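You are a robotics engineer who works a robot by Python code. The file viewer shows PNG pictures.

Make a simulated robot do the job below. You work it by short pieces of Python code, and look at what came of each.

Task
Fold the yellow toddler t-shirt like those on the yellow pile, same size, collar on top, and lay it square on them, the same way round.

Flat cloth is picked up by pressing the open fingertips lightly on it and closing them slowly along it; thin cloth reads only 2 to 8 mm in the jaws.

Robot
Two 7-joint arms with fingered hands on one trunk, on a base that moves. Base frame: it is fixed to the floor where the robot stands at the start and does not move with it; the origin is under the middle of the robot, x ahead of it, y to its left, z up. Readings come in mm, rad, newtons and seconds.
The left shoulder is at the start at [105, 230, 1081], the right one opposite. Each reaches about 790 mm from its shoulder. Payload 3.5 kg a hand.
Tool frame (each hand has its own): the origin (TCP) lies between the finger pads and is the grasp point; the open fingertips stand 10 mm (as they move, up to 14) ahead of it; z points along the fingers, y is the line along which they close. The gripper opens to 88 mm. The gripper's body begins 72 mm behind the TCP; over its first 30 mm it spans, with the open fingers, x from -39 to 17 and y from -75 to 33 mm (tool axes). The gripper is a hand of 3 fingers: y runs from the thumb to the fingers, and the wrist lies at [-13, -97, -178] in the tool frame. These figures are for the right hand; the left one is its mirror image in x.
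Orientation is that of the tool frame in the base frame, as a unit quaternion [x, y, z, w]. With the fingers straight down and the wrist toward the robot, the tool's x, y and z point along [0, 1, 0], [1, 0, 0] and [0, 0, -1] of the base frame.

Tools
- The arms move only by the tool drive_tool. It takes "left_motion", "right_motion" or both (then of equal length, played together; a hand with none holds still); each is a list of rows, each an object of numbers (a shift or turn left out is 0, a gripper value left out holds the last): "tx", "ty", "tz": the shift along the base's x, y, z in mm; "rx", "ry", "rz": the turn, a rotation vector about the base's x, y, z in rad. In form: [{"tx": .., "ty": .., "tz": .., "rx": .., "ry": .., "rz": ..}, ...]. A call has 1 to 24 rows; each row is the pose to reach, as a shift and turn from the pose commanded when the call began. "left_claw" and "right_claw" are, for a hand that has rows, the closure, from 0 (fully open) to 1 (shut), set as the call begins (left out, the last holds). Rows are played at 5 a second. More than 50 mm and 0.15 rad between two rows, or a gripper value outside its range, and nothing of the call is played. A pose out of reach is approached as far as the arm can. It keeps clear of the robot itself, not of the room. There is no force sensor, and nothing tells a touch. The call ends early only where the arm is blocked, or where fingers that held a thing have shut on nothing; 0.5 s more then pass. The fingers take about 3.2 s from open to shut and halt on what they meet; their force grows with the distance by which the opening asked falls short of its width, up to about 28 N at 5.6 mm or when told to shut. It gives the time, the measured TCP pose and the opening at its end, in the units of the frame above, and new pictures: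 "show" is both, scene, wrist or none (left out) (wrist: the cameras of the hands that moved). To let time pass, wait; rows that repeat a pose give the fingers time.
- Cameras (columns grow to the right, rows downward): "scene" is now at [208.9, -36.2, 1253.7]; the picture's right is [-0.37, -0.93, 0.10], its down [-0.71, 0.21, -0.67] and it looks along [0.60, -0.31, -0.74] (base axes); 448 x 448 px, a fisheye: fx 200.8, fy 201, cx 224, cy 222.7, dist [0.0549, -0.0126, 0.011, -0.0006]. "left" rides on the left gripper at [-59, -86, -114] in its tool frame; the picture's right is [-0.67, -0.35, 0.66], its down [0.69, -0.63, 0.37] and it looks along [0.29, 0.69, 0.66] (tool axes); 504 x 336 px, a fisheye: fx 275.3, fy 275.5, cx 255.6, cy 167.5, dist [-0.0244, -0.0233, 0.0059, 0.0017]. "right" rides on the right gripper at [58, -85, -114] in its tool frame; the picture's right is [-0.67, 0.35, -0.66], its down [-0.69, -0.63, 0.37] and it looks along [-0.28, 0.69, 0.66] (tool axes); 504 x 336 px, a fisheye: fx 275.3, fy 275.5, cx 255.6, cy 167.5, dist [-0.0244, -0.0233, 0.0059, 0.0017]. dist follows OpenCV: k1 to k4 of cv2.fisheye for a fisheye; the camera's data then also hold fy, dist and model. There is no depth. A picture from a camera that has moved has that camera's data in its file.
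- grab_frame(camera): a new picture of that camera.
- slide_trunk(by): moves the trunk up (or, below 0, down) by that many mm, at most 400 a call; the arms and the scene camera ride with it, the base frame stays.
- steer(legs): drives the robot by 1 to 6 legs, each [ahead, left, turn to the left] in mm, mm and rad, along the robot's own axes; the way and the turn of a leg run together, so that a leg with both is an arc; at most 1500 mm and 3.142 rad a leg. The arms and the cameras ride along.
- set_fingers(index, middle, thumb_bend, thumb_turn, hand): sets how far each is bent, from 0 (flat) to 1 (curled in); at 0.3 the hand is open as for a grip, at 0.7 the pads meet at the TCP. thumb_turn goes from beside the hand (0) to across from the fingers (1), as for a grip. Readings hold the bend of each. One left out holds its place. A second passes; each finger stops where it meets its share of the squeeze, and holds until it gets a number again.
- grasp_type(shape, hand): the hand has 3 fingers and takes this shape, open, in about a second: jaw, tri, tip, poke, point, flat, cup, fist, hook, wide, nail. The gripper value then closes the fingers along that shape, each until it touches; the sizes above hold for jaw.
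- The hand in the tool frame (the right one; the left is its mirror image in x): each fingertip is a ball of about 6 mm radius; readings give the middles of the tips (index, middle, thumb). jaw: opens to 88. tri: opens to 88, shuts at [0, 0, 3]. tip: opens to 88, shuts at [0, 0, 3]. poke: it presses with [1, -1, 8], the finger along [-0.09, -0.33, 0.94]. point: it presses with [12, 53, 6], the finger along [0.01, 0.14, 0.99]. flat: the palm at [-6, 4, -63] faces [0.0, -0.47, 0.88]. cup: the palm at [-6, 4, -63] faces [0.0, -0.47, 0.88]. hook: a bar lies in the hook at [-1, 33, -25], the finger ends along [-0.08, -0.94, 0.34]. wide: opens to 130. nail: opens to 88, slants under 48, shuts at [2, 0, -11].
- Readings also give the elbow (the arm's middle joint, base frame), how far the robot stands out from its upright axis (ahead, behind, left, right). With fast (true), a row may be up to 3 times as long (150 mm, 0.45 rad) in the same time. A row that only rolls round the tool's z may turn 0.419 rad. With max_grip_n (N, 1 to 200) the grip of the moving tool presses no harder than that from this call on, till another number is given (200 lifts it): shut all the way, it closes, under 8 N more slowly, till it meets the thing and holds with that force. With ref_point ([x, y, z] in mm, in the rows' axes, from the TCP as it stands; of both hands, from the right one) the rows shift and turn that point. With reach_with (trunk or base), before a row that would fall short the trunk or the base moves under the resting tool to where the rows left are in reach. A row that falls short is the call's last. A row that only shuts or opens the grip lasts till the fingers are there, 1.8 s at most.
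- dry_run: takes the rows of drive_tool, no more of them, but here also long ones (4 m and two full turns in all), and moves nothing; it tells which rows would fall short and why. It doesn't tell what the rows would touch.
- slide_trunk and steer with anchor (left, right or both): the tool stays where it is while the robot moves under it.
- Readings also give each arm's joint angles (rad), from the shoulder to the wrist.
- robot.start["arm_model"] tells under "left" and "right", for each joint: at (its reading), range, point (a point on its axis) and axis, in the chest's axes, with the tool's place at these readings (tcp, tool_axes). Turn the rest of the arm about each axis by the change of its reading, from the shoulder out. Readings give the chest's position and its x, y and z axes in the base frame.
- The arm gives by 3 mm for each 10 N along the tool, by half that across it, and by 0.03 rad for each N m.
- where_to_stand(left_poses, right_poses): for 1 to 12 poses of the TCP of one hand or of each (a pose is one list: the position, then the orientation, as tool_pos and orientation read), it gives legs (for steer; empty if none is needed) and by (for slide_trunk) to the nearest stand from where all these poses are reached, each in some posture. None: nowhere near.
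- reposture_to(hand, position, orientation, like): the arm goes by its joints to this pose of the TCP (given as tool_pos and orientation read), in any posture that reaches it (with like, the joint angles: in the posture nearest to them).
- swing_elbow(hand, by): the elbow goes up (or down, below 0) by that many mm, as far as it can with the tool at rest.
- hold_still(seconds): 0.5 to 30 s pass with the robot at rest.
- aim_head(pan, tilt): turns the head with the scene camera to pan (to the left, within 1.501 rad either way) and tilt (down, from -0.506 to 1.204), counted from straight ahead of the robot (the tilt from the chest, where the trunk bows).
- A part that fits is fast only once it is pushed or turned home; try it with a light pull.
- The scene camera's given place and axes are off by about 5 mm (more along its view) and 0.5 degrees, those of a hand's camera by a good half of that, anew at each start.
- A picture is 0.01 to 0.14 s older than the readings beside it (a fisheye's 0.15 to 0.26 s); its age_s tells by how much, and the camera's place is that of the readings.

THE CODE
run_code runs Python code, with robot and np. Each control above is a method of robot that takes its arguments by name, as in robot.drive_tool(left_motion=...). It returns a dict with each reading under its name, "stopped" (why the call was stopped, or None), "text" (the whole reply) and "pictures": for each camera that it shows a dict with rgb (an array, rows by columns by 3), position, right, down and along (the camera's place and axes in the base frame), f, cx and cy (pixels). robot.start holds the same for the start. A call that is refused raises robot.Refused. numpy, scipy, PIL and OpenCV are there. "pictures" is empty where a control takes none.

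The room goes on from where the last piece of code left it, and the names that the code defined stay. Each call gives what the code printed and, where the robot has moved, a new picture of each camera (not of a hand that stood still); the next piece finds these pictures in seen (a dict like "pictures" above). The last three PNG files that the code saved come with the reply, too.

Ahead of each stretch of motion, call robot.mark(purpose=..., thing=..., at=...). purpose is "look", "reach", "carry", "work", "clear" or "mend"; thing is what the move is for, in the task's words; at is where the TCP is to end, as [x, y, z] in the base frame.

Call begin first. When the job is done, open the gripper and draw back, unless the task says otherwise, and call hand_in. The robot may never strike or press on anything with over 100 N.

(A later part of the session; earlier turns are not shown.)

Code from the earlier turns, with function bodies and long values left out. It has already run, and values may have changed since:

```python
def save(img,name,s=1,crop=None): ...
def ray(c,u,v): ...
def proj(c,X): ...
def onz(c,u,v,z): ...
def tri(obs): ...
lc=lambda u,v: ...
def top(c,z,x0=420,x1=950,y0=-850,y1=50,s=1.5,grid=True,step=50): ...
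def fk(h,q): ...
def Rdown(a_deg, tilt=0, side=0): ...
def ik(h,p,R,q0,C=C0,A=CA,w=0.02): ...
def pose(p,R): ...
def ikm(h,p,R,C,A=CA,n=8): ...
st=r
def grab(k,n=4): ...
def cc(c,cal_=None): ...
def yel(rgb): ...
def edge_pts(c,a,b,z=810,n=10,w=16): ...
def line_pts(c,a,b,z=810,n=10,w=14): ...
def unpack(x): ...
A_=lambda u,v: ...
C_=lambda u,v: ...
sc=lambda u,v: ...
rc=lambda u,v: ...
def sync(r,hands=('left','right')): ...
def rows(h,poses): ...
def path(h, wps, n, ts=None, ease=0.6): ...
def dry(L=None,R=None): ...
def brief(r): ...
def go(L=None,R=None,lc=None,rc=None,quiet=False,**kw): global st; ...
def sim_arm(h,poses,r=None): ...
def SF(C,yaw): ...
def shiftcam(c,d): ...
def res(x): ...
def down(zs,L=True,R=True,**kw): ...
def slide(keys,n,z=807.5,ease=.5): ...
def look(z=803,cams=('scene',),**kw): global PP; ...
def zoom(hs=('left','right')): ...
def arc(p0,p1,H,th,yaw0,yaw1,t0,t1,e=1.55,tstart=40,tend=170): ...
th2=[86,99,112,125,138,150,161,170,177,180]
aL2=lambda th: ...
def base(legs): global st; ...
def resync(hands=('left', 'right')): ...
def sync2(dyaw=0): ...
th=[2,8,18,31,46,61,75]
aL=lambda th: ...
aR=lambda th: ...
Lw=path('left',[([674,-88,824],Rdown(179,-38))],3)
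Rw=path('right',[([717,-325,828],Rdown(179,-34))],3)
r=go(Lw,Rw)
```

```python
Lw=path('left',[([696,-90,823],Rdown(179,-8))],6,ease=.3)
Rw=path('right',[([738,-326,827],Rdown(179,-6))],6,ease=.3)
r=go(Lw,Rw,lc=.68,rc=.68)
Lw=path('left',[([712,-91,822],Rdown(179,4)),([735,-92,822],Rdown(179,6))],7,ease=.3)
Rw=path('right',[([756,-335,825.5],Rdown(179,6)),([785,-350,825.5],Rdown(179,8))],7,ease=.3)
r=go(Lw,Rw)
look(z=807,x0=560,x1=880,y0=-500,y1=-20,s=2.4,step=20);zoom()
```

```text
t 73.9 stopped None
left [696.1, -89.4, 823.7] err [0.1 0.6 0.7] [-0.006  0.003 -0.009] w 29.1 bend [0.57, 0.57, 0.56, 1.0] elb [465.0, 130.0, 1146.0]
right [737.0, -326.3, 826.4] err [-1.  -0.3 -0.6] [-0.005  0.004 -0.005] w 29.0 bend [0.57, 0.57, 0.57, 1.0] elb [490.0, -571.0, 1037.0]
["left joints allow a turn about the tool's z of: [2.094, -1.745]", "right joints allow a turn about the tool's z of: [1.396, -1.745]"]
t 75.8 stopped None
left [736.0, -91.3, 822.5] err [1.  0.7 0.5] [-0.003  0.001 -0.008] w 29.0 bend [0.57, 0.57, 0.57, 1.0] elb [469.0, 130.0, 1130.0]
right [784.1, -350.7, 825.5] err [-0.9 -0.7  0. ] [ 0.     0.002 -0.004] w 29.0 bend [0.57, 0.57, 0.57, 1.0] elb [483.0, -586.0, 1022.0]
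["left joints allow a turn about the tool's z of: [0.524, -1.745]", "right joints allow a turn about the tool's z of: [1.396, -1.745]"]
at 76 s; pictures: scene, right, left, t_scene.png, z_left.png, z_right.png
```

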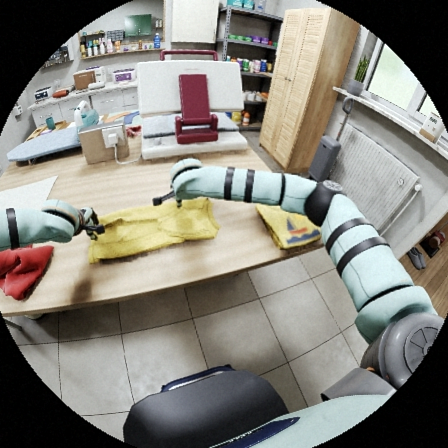

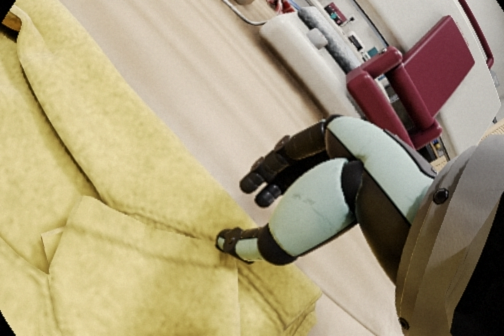

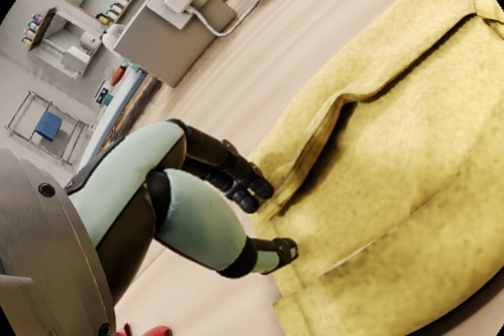

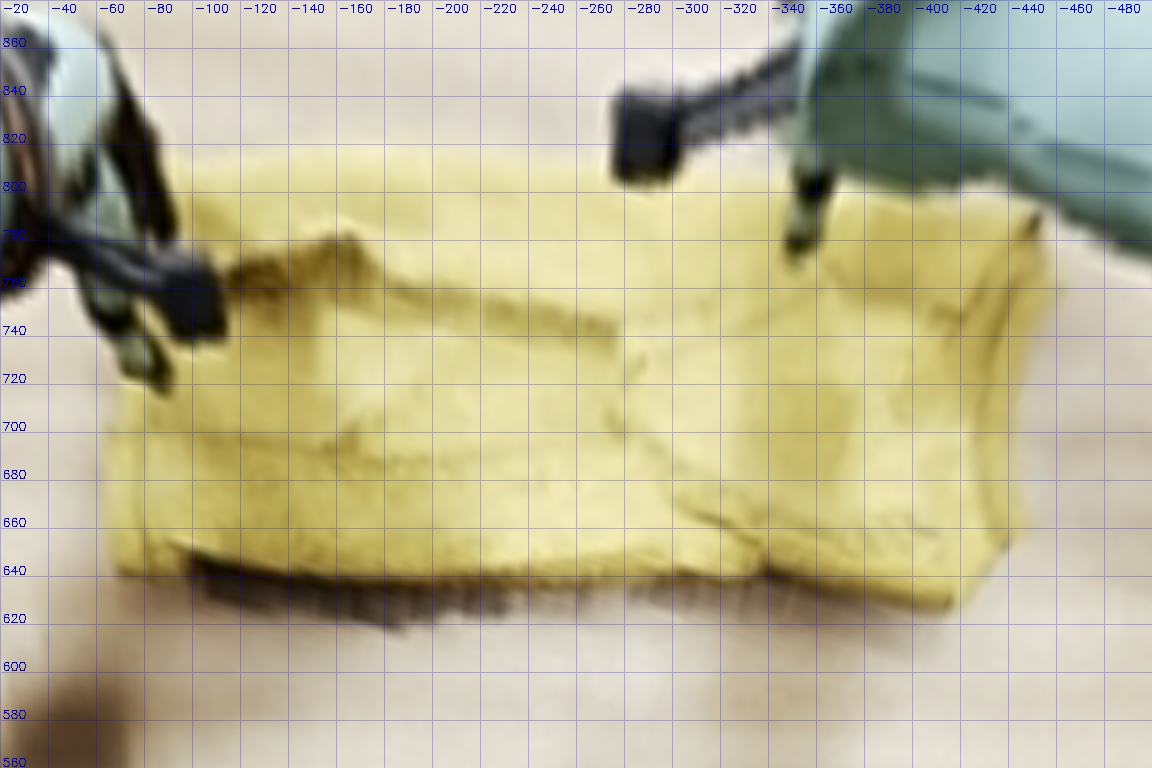

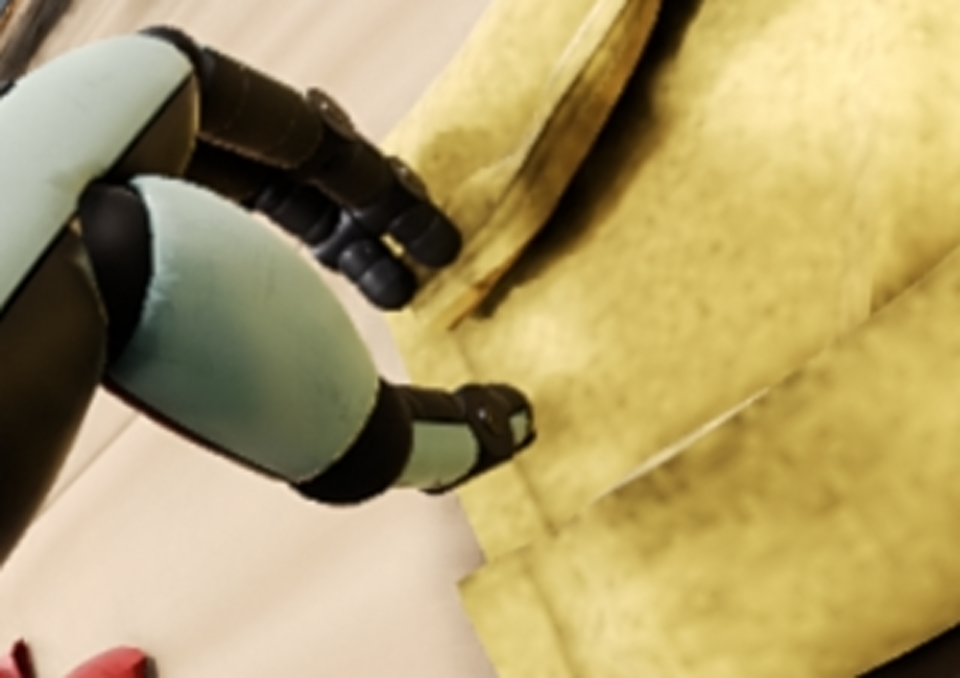

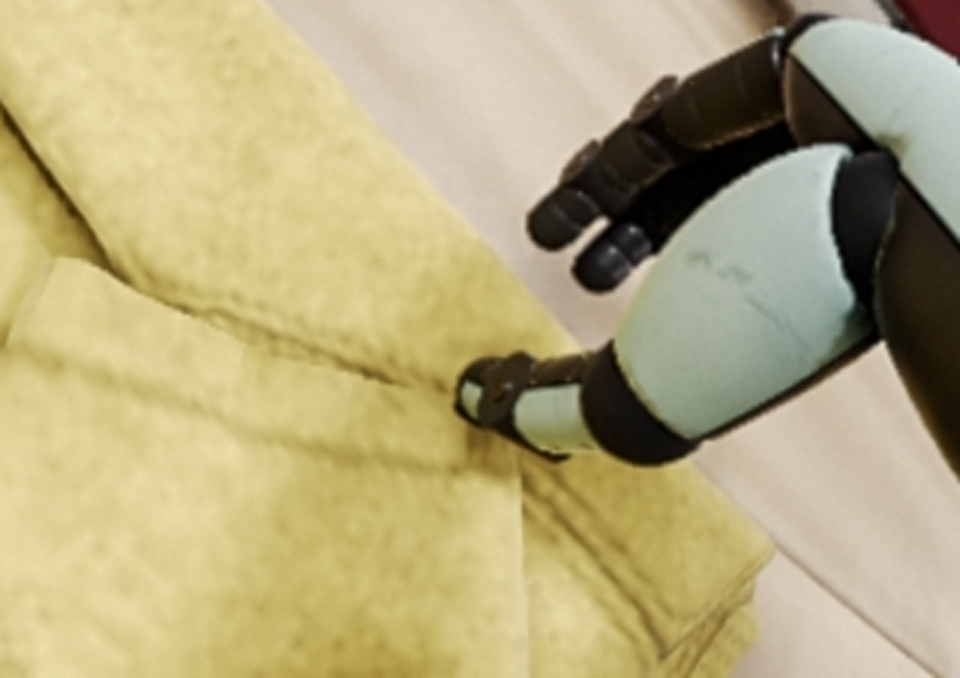

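```python
th_all=[2,8,17,28,40,52,65,78,90,102,115,128,140,152,163,172,178,180]
hL=lambda th:arc([780,-418,813],[796,-96,832],143,th,85,90,0,32)
hR=lambda th:arc([651,-399,813],[665,-104,832],137,th,265,270,0,-32)
for bx in (190,215,235):
    r_=dict(st);r_['chest position']=np.array(st['chest position'])+[bx-94,0,0]
    print(bx)
    sim_arm('left',[(np.array([778,-430,812]),Rdown(85))]+hL(th_all[::2]+[180])+[(np.array([796,-30,832]),Rdown(90))],r_)
    sim_arm('right',[(np.array([648,-410,812]),Rdown(265))]+hR(th_all[::2]+[180])+[(np.array([665,-30,832]),Rdown(270))],r_)
```

```text
190
left (err,elbow z) [(8, 1029), (3, 1031), (4, 1059), (19, 1093), (40, 1109), (58, 1117), (69, 1096), (68, 1064), (59, 1029), (50, 1007), (49, 1005), (62, 1050)] [ 1.63  0.47  0.05  0.06  1.63 -2.1  -0.99]
right (err,elbow z) [(0, 1075), (0, 1076), (0, 1087), (0, 1097), (0, 1101), (0, 1116), (0, 1134), (0, 1127), (0, 1106), (0, 1085), (0, 1082), (0, 1056)] [ 1.83  0.22 -1.45  1.23  2.   -0.9  -0.03]
215
left (err,elbow z) [(0, 1039), (0, 1046), (0, 1070), (0, 1100), (0, 1112), (0, 1104), (0, 1082), (0, 1047), (0, 993), (0, 964), (0, 962), (0, 1020)] [ 1.33  1.08 -1.    1.38  2.43 -1.45 -0.7 ]
right (err,elbow z) [(0, 1072), (0, 1071), (0, 1083), (0, 1090), (0, 1098), (0, 1112), (0, 1134), (0, 1128), (0, 1109), (0, 1088), (0, 1085), (0, 1042)] [ 1.78  0.23 -1.38  1.35  1.84 -0.95  0.13]
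235
left (err,elbow z) [(0, 1050), (0, 1057), (0, 1080), (0, 1109), (0, 1120), (0, 1110), (0, 1087), (0, 1054), (0, 998), (0, 969), (0, 966), (0, 1024)] [ 1.3   1.14 -1.01  1.49  2.41 -1.4  -0.68]
right (err,elbow z) [(0, 1068), (0, 1066), (0, 1077), (0, 1085), (0, 1087), (0, 1104), (0, 1129), (0, 1125), (0, 1108), (0, 1087), (0, 1084), (0, 1032)] [ 1.74  0.24 -1.34  1.43  1.75 -1.    0.24]
at 76 s; pictures: none, as the robot has not moved
```

```python
Lw=path('left',[([738,-100,848],Rdown(175,4)),([715,-280,885],Rdown(125)),([648,-430,868],Rdown(85))],16,ts=[.12,.6,1],ease=.3)
Rw=path('right',[([772,-354,850],Rdown(184,6)),([600,-400,885],Rdown(240)),([518,-410,868],Rdown(265))],16,ts=[.1,.58,1],ease=.3)
t=dry(Lw,Rw);sim_arm('left',Lw);sim_arm('right',Rw)
```

```text
DRY every row is in reach
left fingertips at the last pose, as now bent (base frame): [[641.0, -449.0, 865.0], [655.0, -451.0, 865.0], [650.0, -409.0, 866.0]]
right fingertips at the last pose, as now bent (base frame): [[514.0, -390.0, 865.0], [529.0, -391.0, 865.0], [516.0, -431.0, 866.0]]
left (err,elbow z) [(0, 1133), (0, 1138), (0, 1141), (0, 1144), (0, 1145), (0, 1143), (0, 1138), (0, 1131), (0, 1122), (0, 1112), (0, 1101), (0, 1091), (0, 1083), (0, 1077), (0, 1073), (0, 1069)] [ 1.9   0.14 -1.42  0.76  2.45 -1.16 -0.49]
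right (err,elbow z) [(0, 1028), (0, 1034), (0, 1039), (0, 1045), (0, 1051), (0, 1057), (0, 1063), (0, 1067), (0, 1069), (0, 1070), (0, 1071), (0, 1071), (0, 1071), (0, 1070), (0, 1068), (0, 1066)] [ 1.21  1.44 -0.96  2.19  2.18 -1.09 -0.27]
at 76 s; pictures: scene
```

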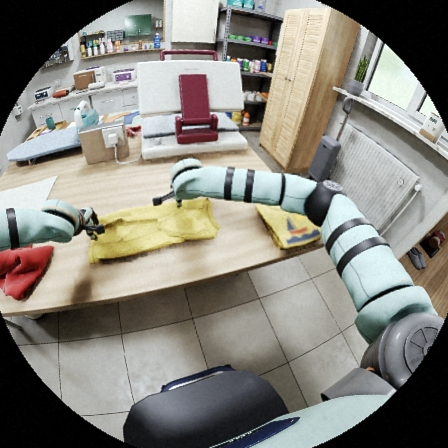

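```python
def spheres(h,p,R,w=37):
    s=1 if h=='right' else -1;o=w/2+6
    S_=[((-2,o,0),14),((-2,o+12,-30),18),((-2,max(o+10,35),-60),20),((-3,25,-88),24),((0,-o,0),8),((0,-o-8,-30),11),((-3,-45,-65),18),((-8,-15,-100),32),((-10,-52,-120),36),((-13,-75,-150),45),((-13,-97,-178),48),((62,-93,-122),20),((35,-85,-135),12)]
    return [(np.array(p)+R@np.array([s*c[0],c[1],c[2]]),r) for c,r in S_]
def clear(Lw,Rw,w=37):
    out=[]
    for (pl,Rl),(pr,Rr_) in zip(Lw,Rw):
        out.append(int(min(np.linalg.norm(a-b)-ra-rb for a,ra in spheres('left',pl,Rl,w) for b,rb in spheres('right',pr,Rr_,w))))
    print('clearance',out);return min(out)
c1=clear(Lw,Rw);clear(hL(th_all),hR(th_all),0)
if c1>20:
    robot.mark(purpose="reach",thing="shoulders of the yellow t-shirt",at=[778,-430,812])
    r=go(Lw,Rw,lc=.53,rc=.53)
    b0=st['robot x, y, heading']
    r=base([[130,0,0]]);print(r['stopped'],r['robot x, y, heading'],r['chest position']);sync2(r['robot x, y, heading'][2]-b0[2])
    look(z=806,cams=('scene','left','right'),x0=560,x1=880,y0=-500,y1=-20,s=2.4,step=20)
```

```text
clearance [106, 110, 125, 141, 155, 143, 122, 108, 99, 93, 84, 75, 68, 61, 55, 51]
clearance [51, 51, 52, 52, 53, 54, 55, 56, 57, 58, 59, 60, 60, 61, 62, 62, 62, 62]
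t 80.0 stopped None
left [648.1, -430.2, 867.9] err [ 0.1 -0.2 -0.1] [ 0.006  0.006 -0.009] w 40.5 bend [0.52, 0.51, 0.52, 1.0] elb [491.0, -107.0, 1060.0]
right [517.6, -410.8, 867.5] err [-0.4 -0.8 -0.5] [ 0.004 -0.    -0.005] w 40.6 bend [0.52, 0.52, 0.51, 1.0] elb [350.0, -739.9, 1074.0]
["left joints allow a turn about the tool's z of: [0.175, -1.047]", "right joints allow a turn about the tool's z of: [0.873, -1.222]"]
None [224.7, -240.2, -0.001] [276.7, -242.1, 1060.3]
left [ 778.3 -427.6  868.3] [778.5, -429.3, 869.0]
right [ 647.3 -409.5  868.1] [647.5, -410.2, 867.8]
at 82 s; pictures: scene, right, left, t_scene.png, t_left.png, t_right.png
```

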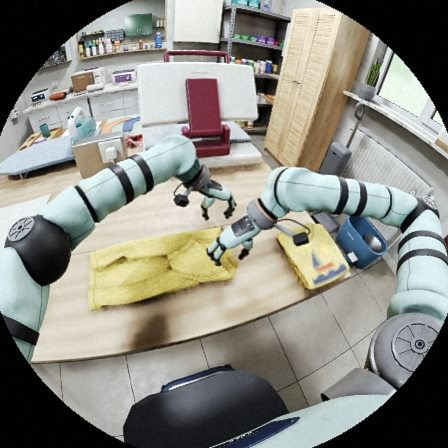

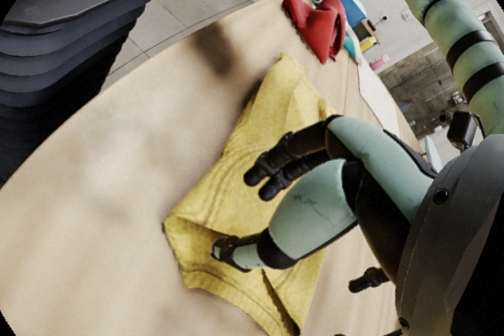

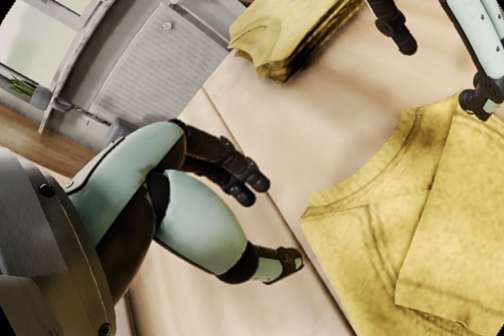

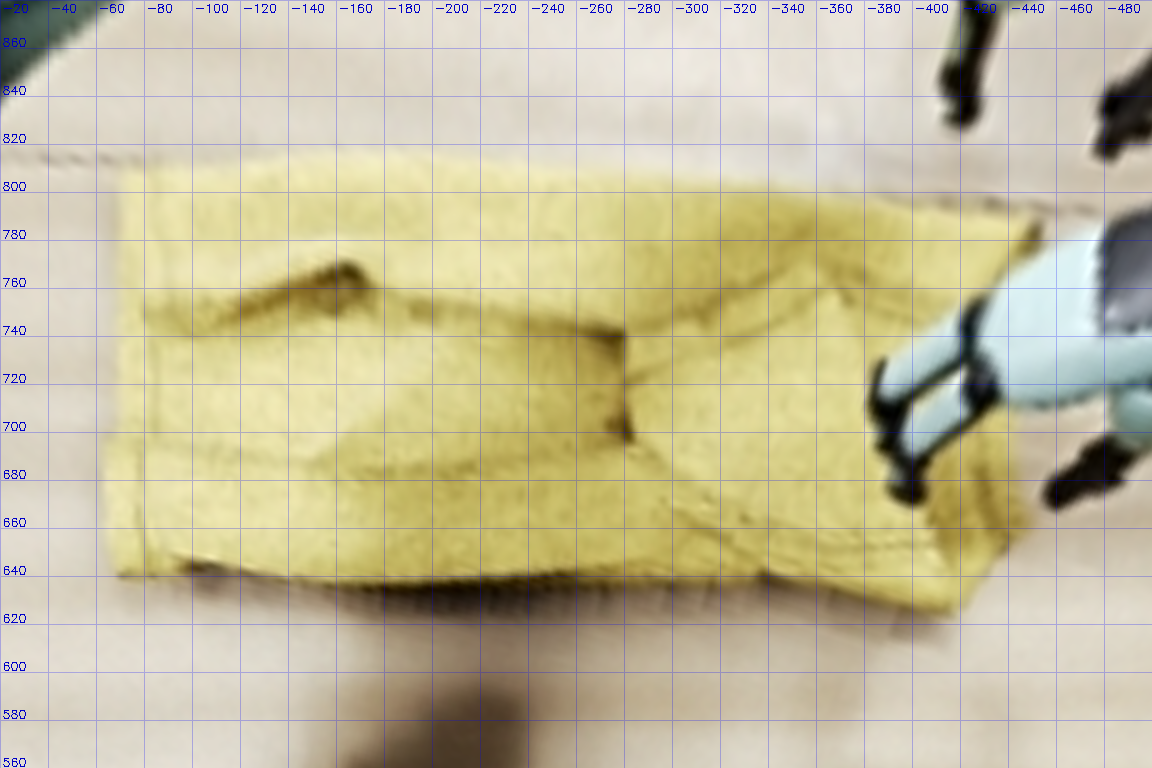

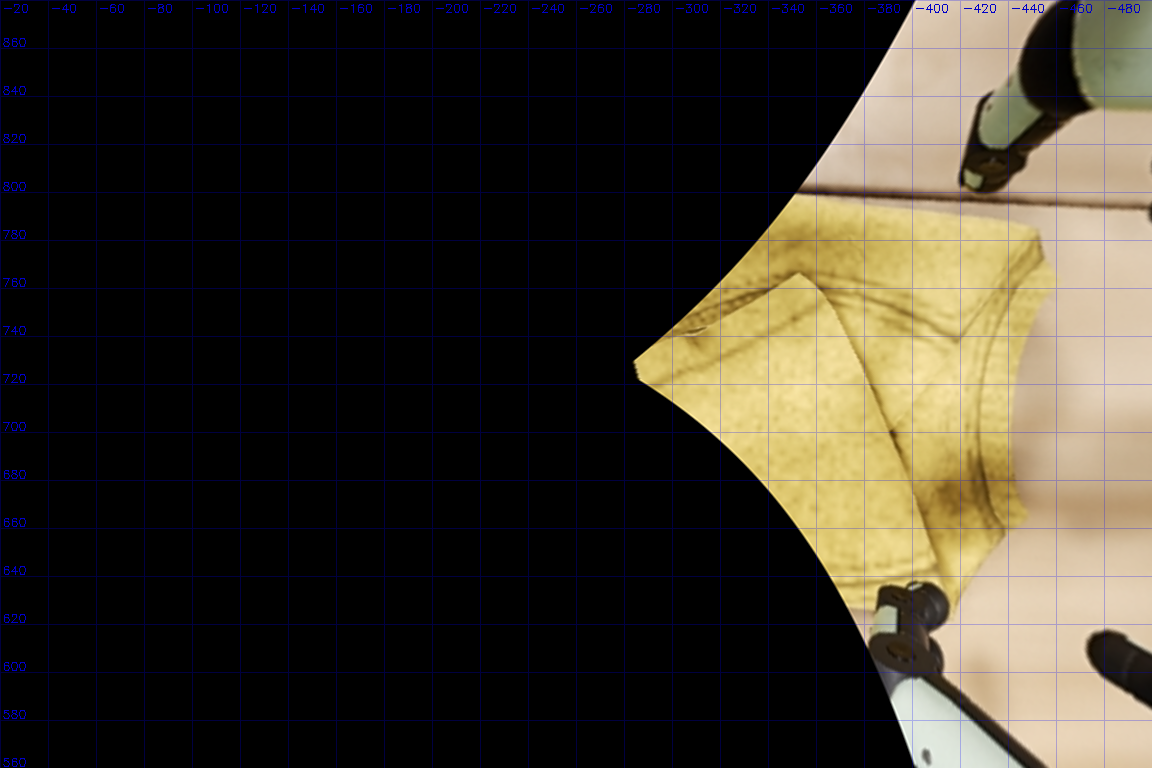

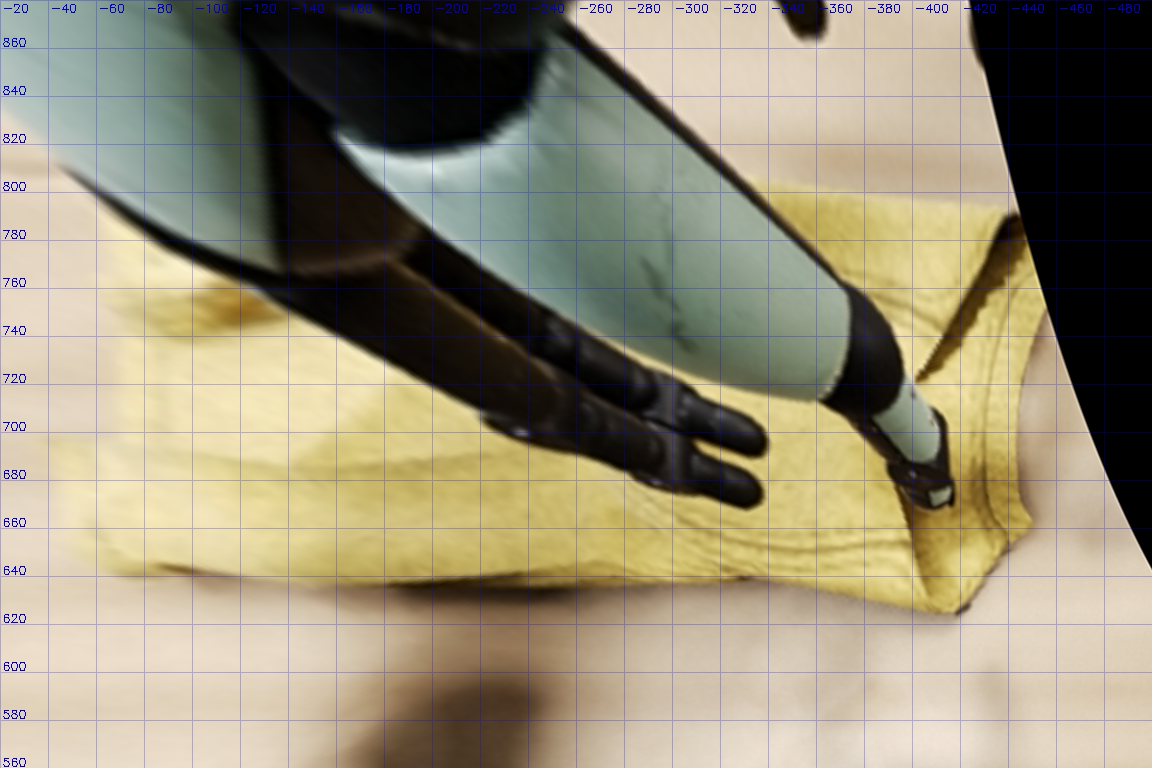

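```python
RL=Rdown(85,-1);RR=Rdown(265,4)
Lw=path('left',[([772,-438,809.5],RL)],6);Rw=path('right',[([643,-412,809.5],RR)],6)
r=go(Lw,Rw)
ds=(3,6,9,12,15,17.5,18.5,18.5)
Lc=[(np.array([772+.087*d,-438+d,809.5]),RL) for d in ds]
Rc=[(np.array([643+.087*d,-412+d,809.5]),RR) for d in ds]
r=go(Lc,Rc,lc=1,rc=1);print(r['left_fingertips'],r['right_fingertips']);zoom()
```

```text
t 83.6 stopped None
left [771.9, -439.4, 812.3] err [-0.1 -1.4  2.8] [ 0.005 -0.001 -0.007] w 41.6 bend [0.52, 0.51, 0.5, 1.0] elb [611.0, -125.0, 1028.0]
right [642.6, -412.2, 811.4] err [-0.4 -0.2  1.9] [-0.002 -0.003 -0.003] w 41.0 bend [0.51, 0.52, 0.5, 1.0] elb [472.0, -745.0, 1043.0]
["left joints allow a turn about the tool's z of: [0.0, -0.873]", "right joints allow a turn about the tool's z of: [1.047, -1.396]"]
t 85.7 stopped None
left [773.2, -421.8, 813.5] err [-0.4 -2.3  4. ] [ 0.003 -0.001 -0.007] w 0.0 bend [0.7, 0.7, 0.67, 1.0] elb [620.0, -101.0, 1028.0]
right [644.9, -393.3, 812.8] err [0.3 0.2 3.3] [ 0.002 -0.005 -0.003] w 0.0 bend [0.7, 0.71, 0.68, 1.0] elb [485.0, -736.0, 1036.0]
["left joints allow a turn about the tool's z of: [0.175, -1.047]", "right joints allow a turn about the tool's z of: [1.745, -1.396]"]
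[[-6.2, 2.4, 3.9], [9.2, 1.6, 4.9], [0.3, -14.1, 3.1]] [[5.0, 3.2, 4.0], [-9.9, 2.3, 4.0], [-0.9, -15.5, 3.7]]
at 89 s; pictures: scene, right, left, z_left.png, z_right.png
```

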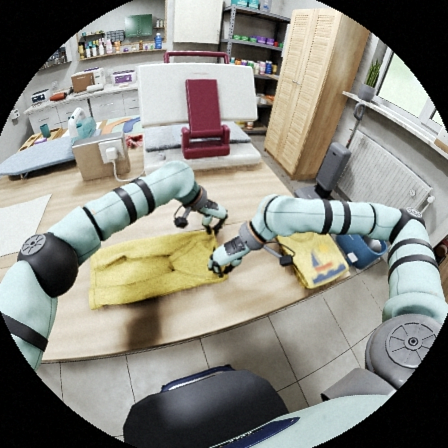

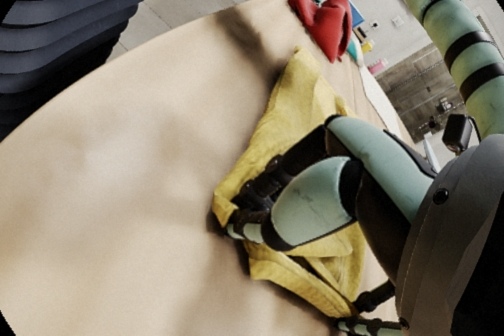

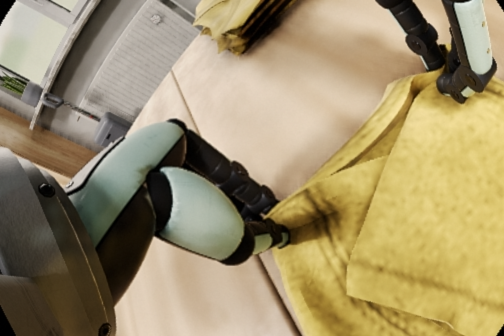

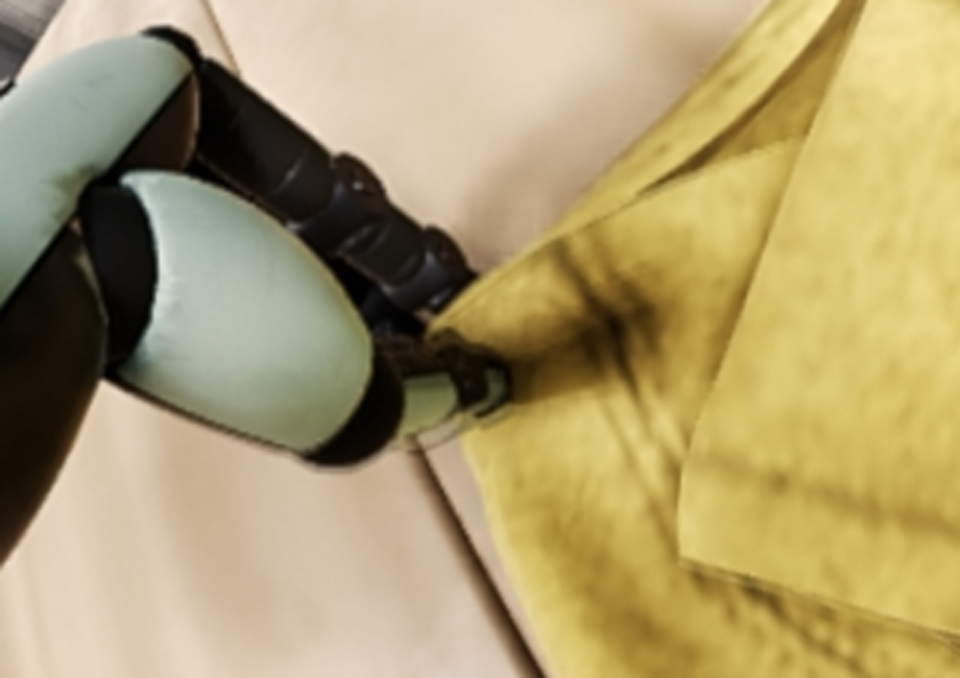

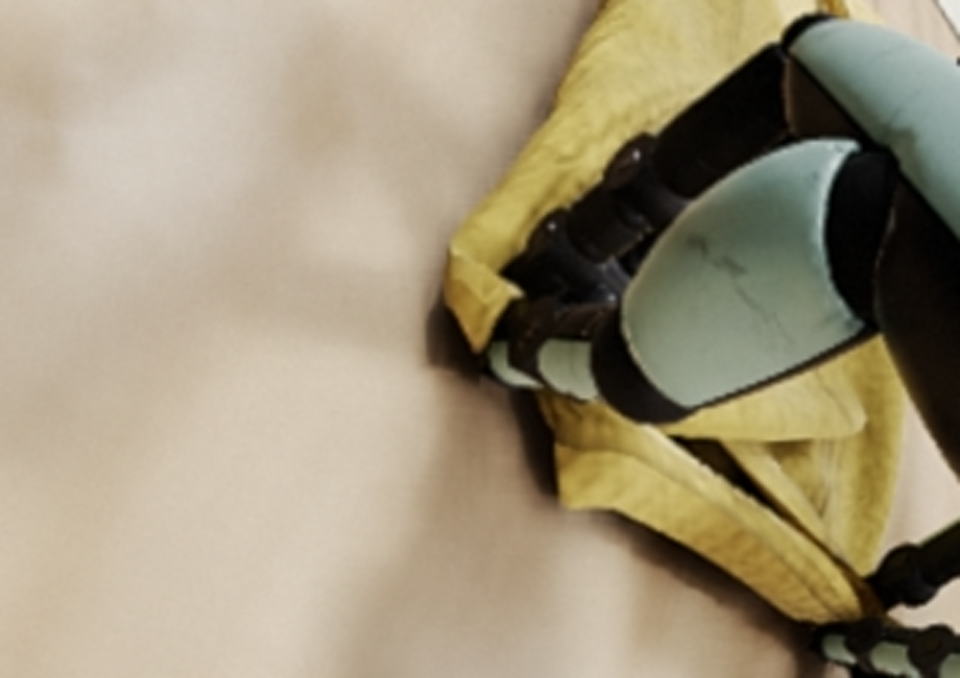

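```python
hL=lambda th:arc([773.6,-419.5,813],[791,-108,832],146,th,85,90,-1,32)
hR=lambda th:arc([644.6,-393.5,813],[660,-112,832],138,th,265,270,4,-32)
tA=[1.5,6,14,25,38,52,66,78,87];tB=[95,106,119,133,147,160,170,177,180]
t=dry(hL(tA+tB),hR(tA+tB))
robot.mark(purpose="work",thing="fold the yellow t-shirt in half, collar end over the hem",at=[660,-112,832])
if t.startswith('every'):
    r=go(hL(tA),hR(tA))
    save(grab('scene')['rgb'],'c.png',5,(50,130,290,330));zoom()
```

```text
DRY every row is in reach
left fingertips at the last pose, as now bent (base frame): [[785.0, -114.0, 830.0], [800.0, -112.0, 829.0], [792.0, -101.0, 824.0]]
right fingertips at the last pose, as now bent (base frame): [[656.0, -113.0, 828.0], [669.0, -112.0, 828.0], [662.0, -123.0, 835.0]]
t 93.9 stopped None
left [781.7, -271.9, 967.6] err [-0.1 -0.   0.6] [ 0.002  0.001 -0.002] w 0.0 bend [0.69, 0.71, 0.67, 1.0] elb [624.0, 83.0, 1090.0]
right [652.3, -259.9, 959.0] err [ 0.4  0.2 -0.1] [ 0.001 -0.002 -0.002] w 0.0 bend [0.71, 0.71, 0.68, 1.0] elb [601.0, -609.0, 1124.0]
["left joints allow a turn about the tool's z of: [0.873, -1.222]", "right joints allow a turn about the tool's z of: [2.618, -0.873]"]
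at 94 s; pictures: scene, right, left, c.png, z_left.png, z_right.png
```

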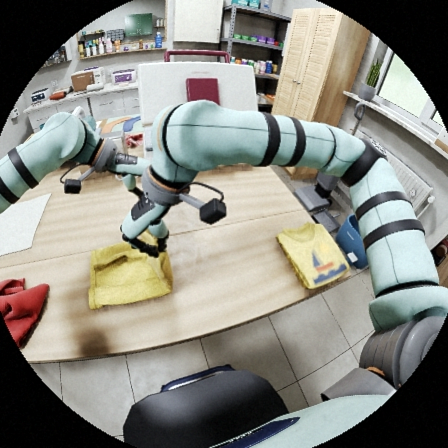

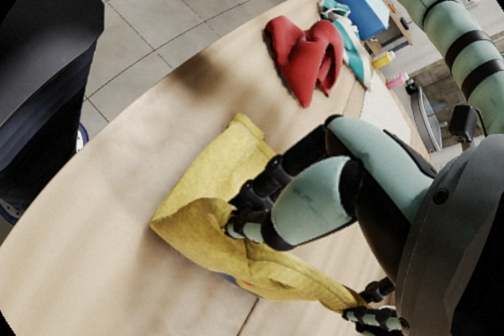

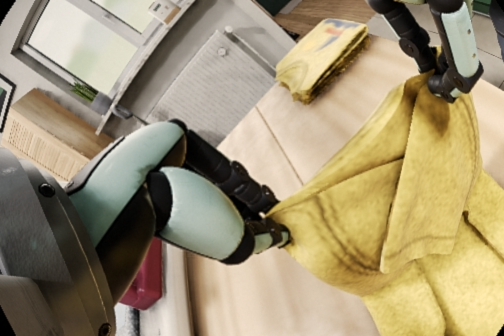

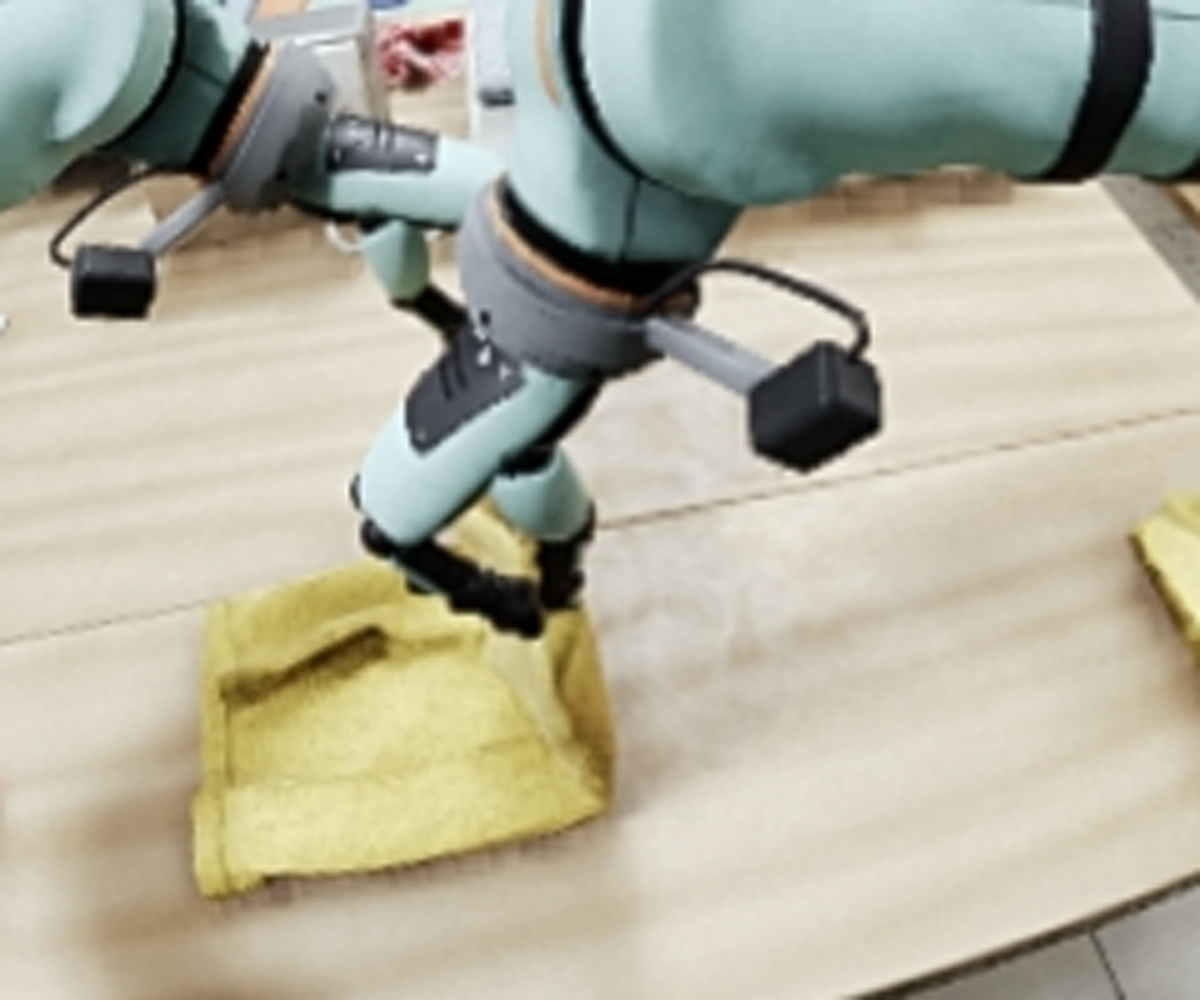

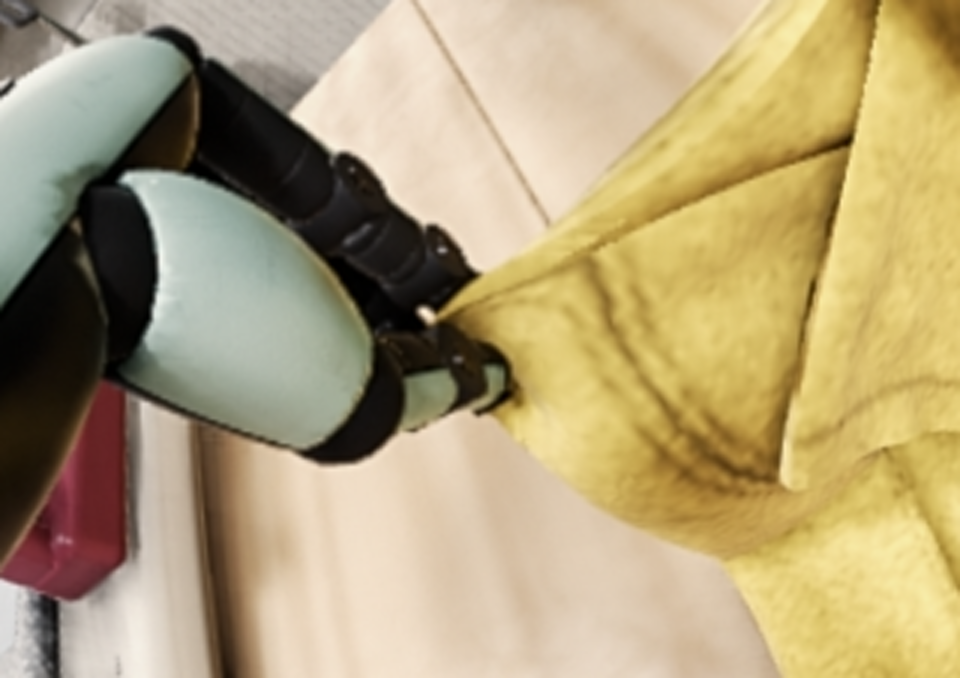

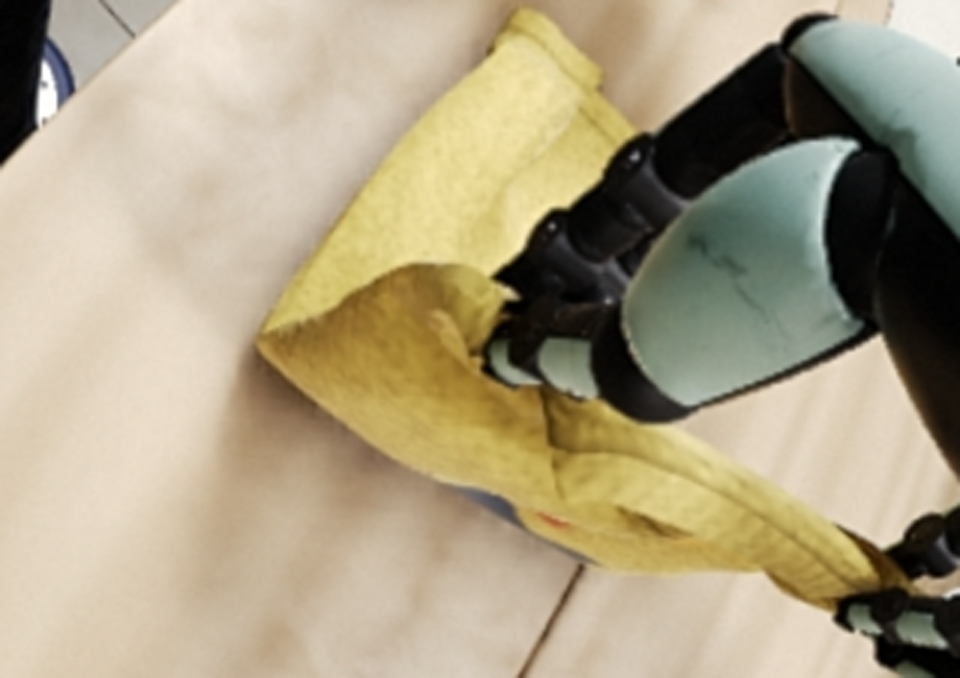

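```python
c_mid=grab('scene');save(top(cc(c_mid),806,x0=560,x1=880,y0=-340,y1=0,s=2.4,step=20),'mid.png')
r=go(hL(tB),hR(tB))
look(z=811,cams=('scene','right'),x0=580,x1=860,y0=-320,y1=0,s=3,step=20)
```

```text
t 97.2 stopped None
left [790.9, -109.4, 831.9] err [-0.1 -1.4 -0.1] [ 0.001 -0.003 -0.01 ] w 0.0 bend [0.69, 0.71, 0.67, 1.0] elb [536.0, 175.0, 925.0]
right [660.7, -112.7, 831.2] err [ 0.7 -0.7 -0.8] [-0.001 -0.002 -0.008] w 0.0 bend [0.71, 0.71, 0.68, 1.0] elb [623.0, -382.0, 1087.0]
["left joints allow a turn about the tool's z of: [0.873, -0.873]", "right joints allow a turn about the tool's z of: [0.698, -0.698]"]
at 100 s; pictures: scene, right, left, mid.png, t_scene.png, t_right.png
```

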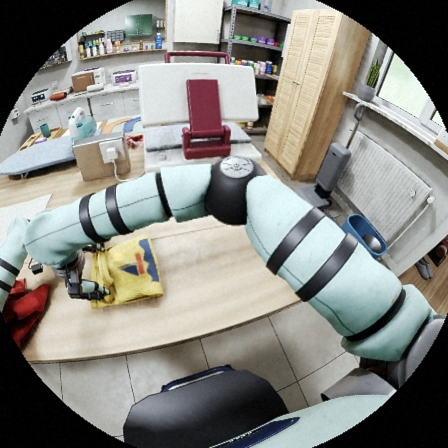

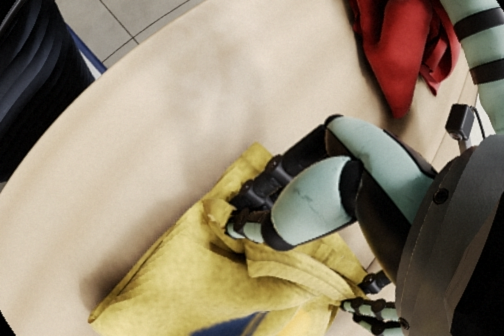

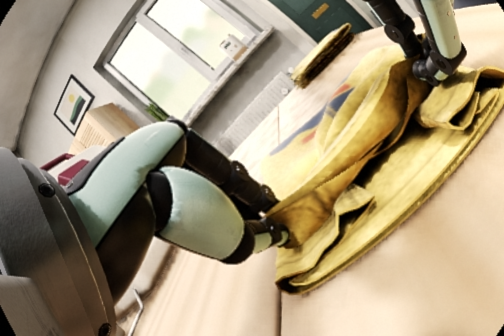

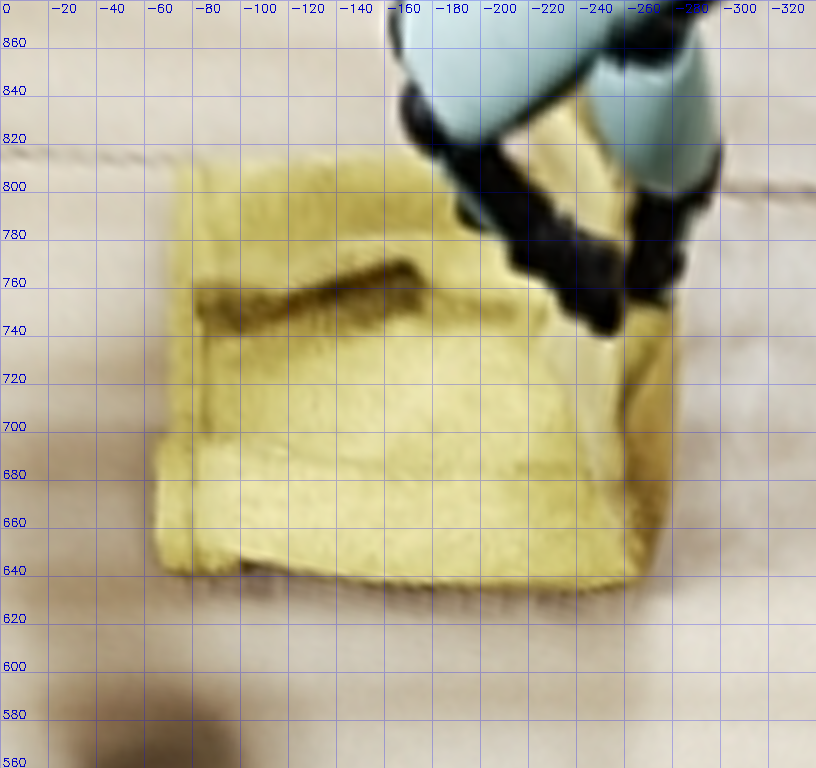

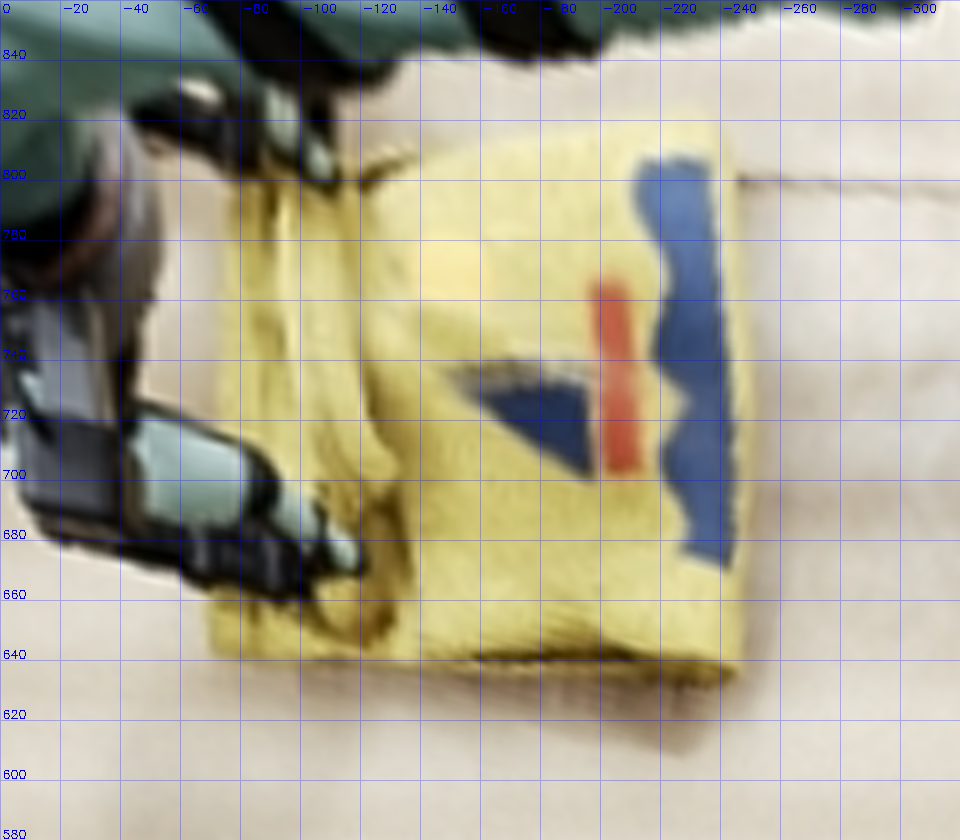

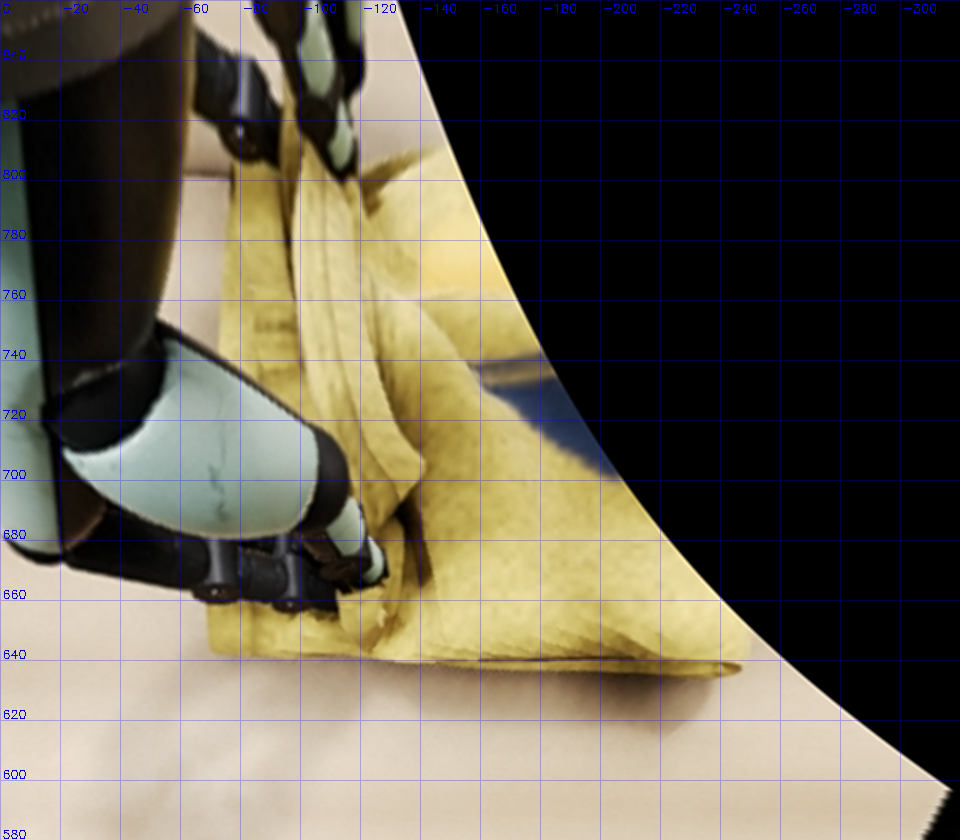

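```python
L1=path('left',[([790,-93,830],Rdown(90,6))],6,ease=.3)
R1=path('right',[([660,-99,830],Rdown(270,-4))],6,ease=.3)
r=go(L1,R1,lc=.66,rc=.66)
zoom();look(z=815,x0=580,x1=860,y0=-320,y1=0,s=3,step=20)
```

```text
t 105.9 stopped None
left [790.4, -94.2, 830.7] err [ 0.4 -1.2  0.7] [-0.003  0.002 -0.006] w 31.5 bend [0.56, 0.56, 0.55, 1.0] elb [560.0, 179.0, 982.0]
right [661.3, -99.8, 829.6] err [ 1.3 -0.8 -0.4] [ 0.006 -0.004 -0.006] w 31.4 bend [0.56, 0.56, 0.55, 1.0] elb [636.0, -471.0, 1036.0]
["left joints allow a turn about the tool's z of: [1.047, -1.396]", "right joints allow a turn about the tool's z of: [1.745, -1.396]"]
at 111 s; pictures: scene, right, left, z_left.png, z_right.png, t_scene.png
```

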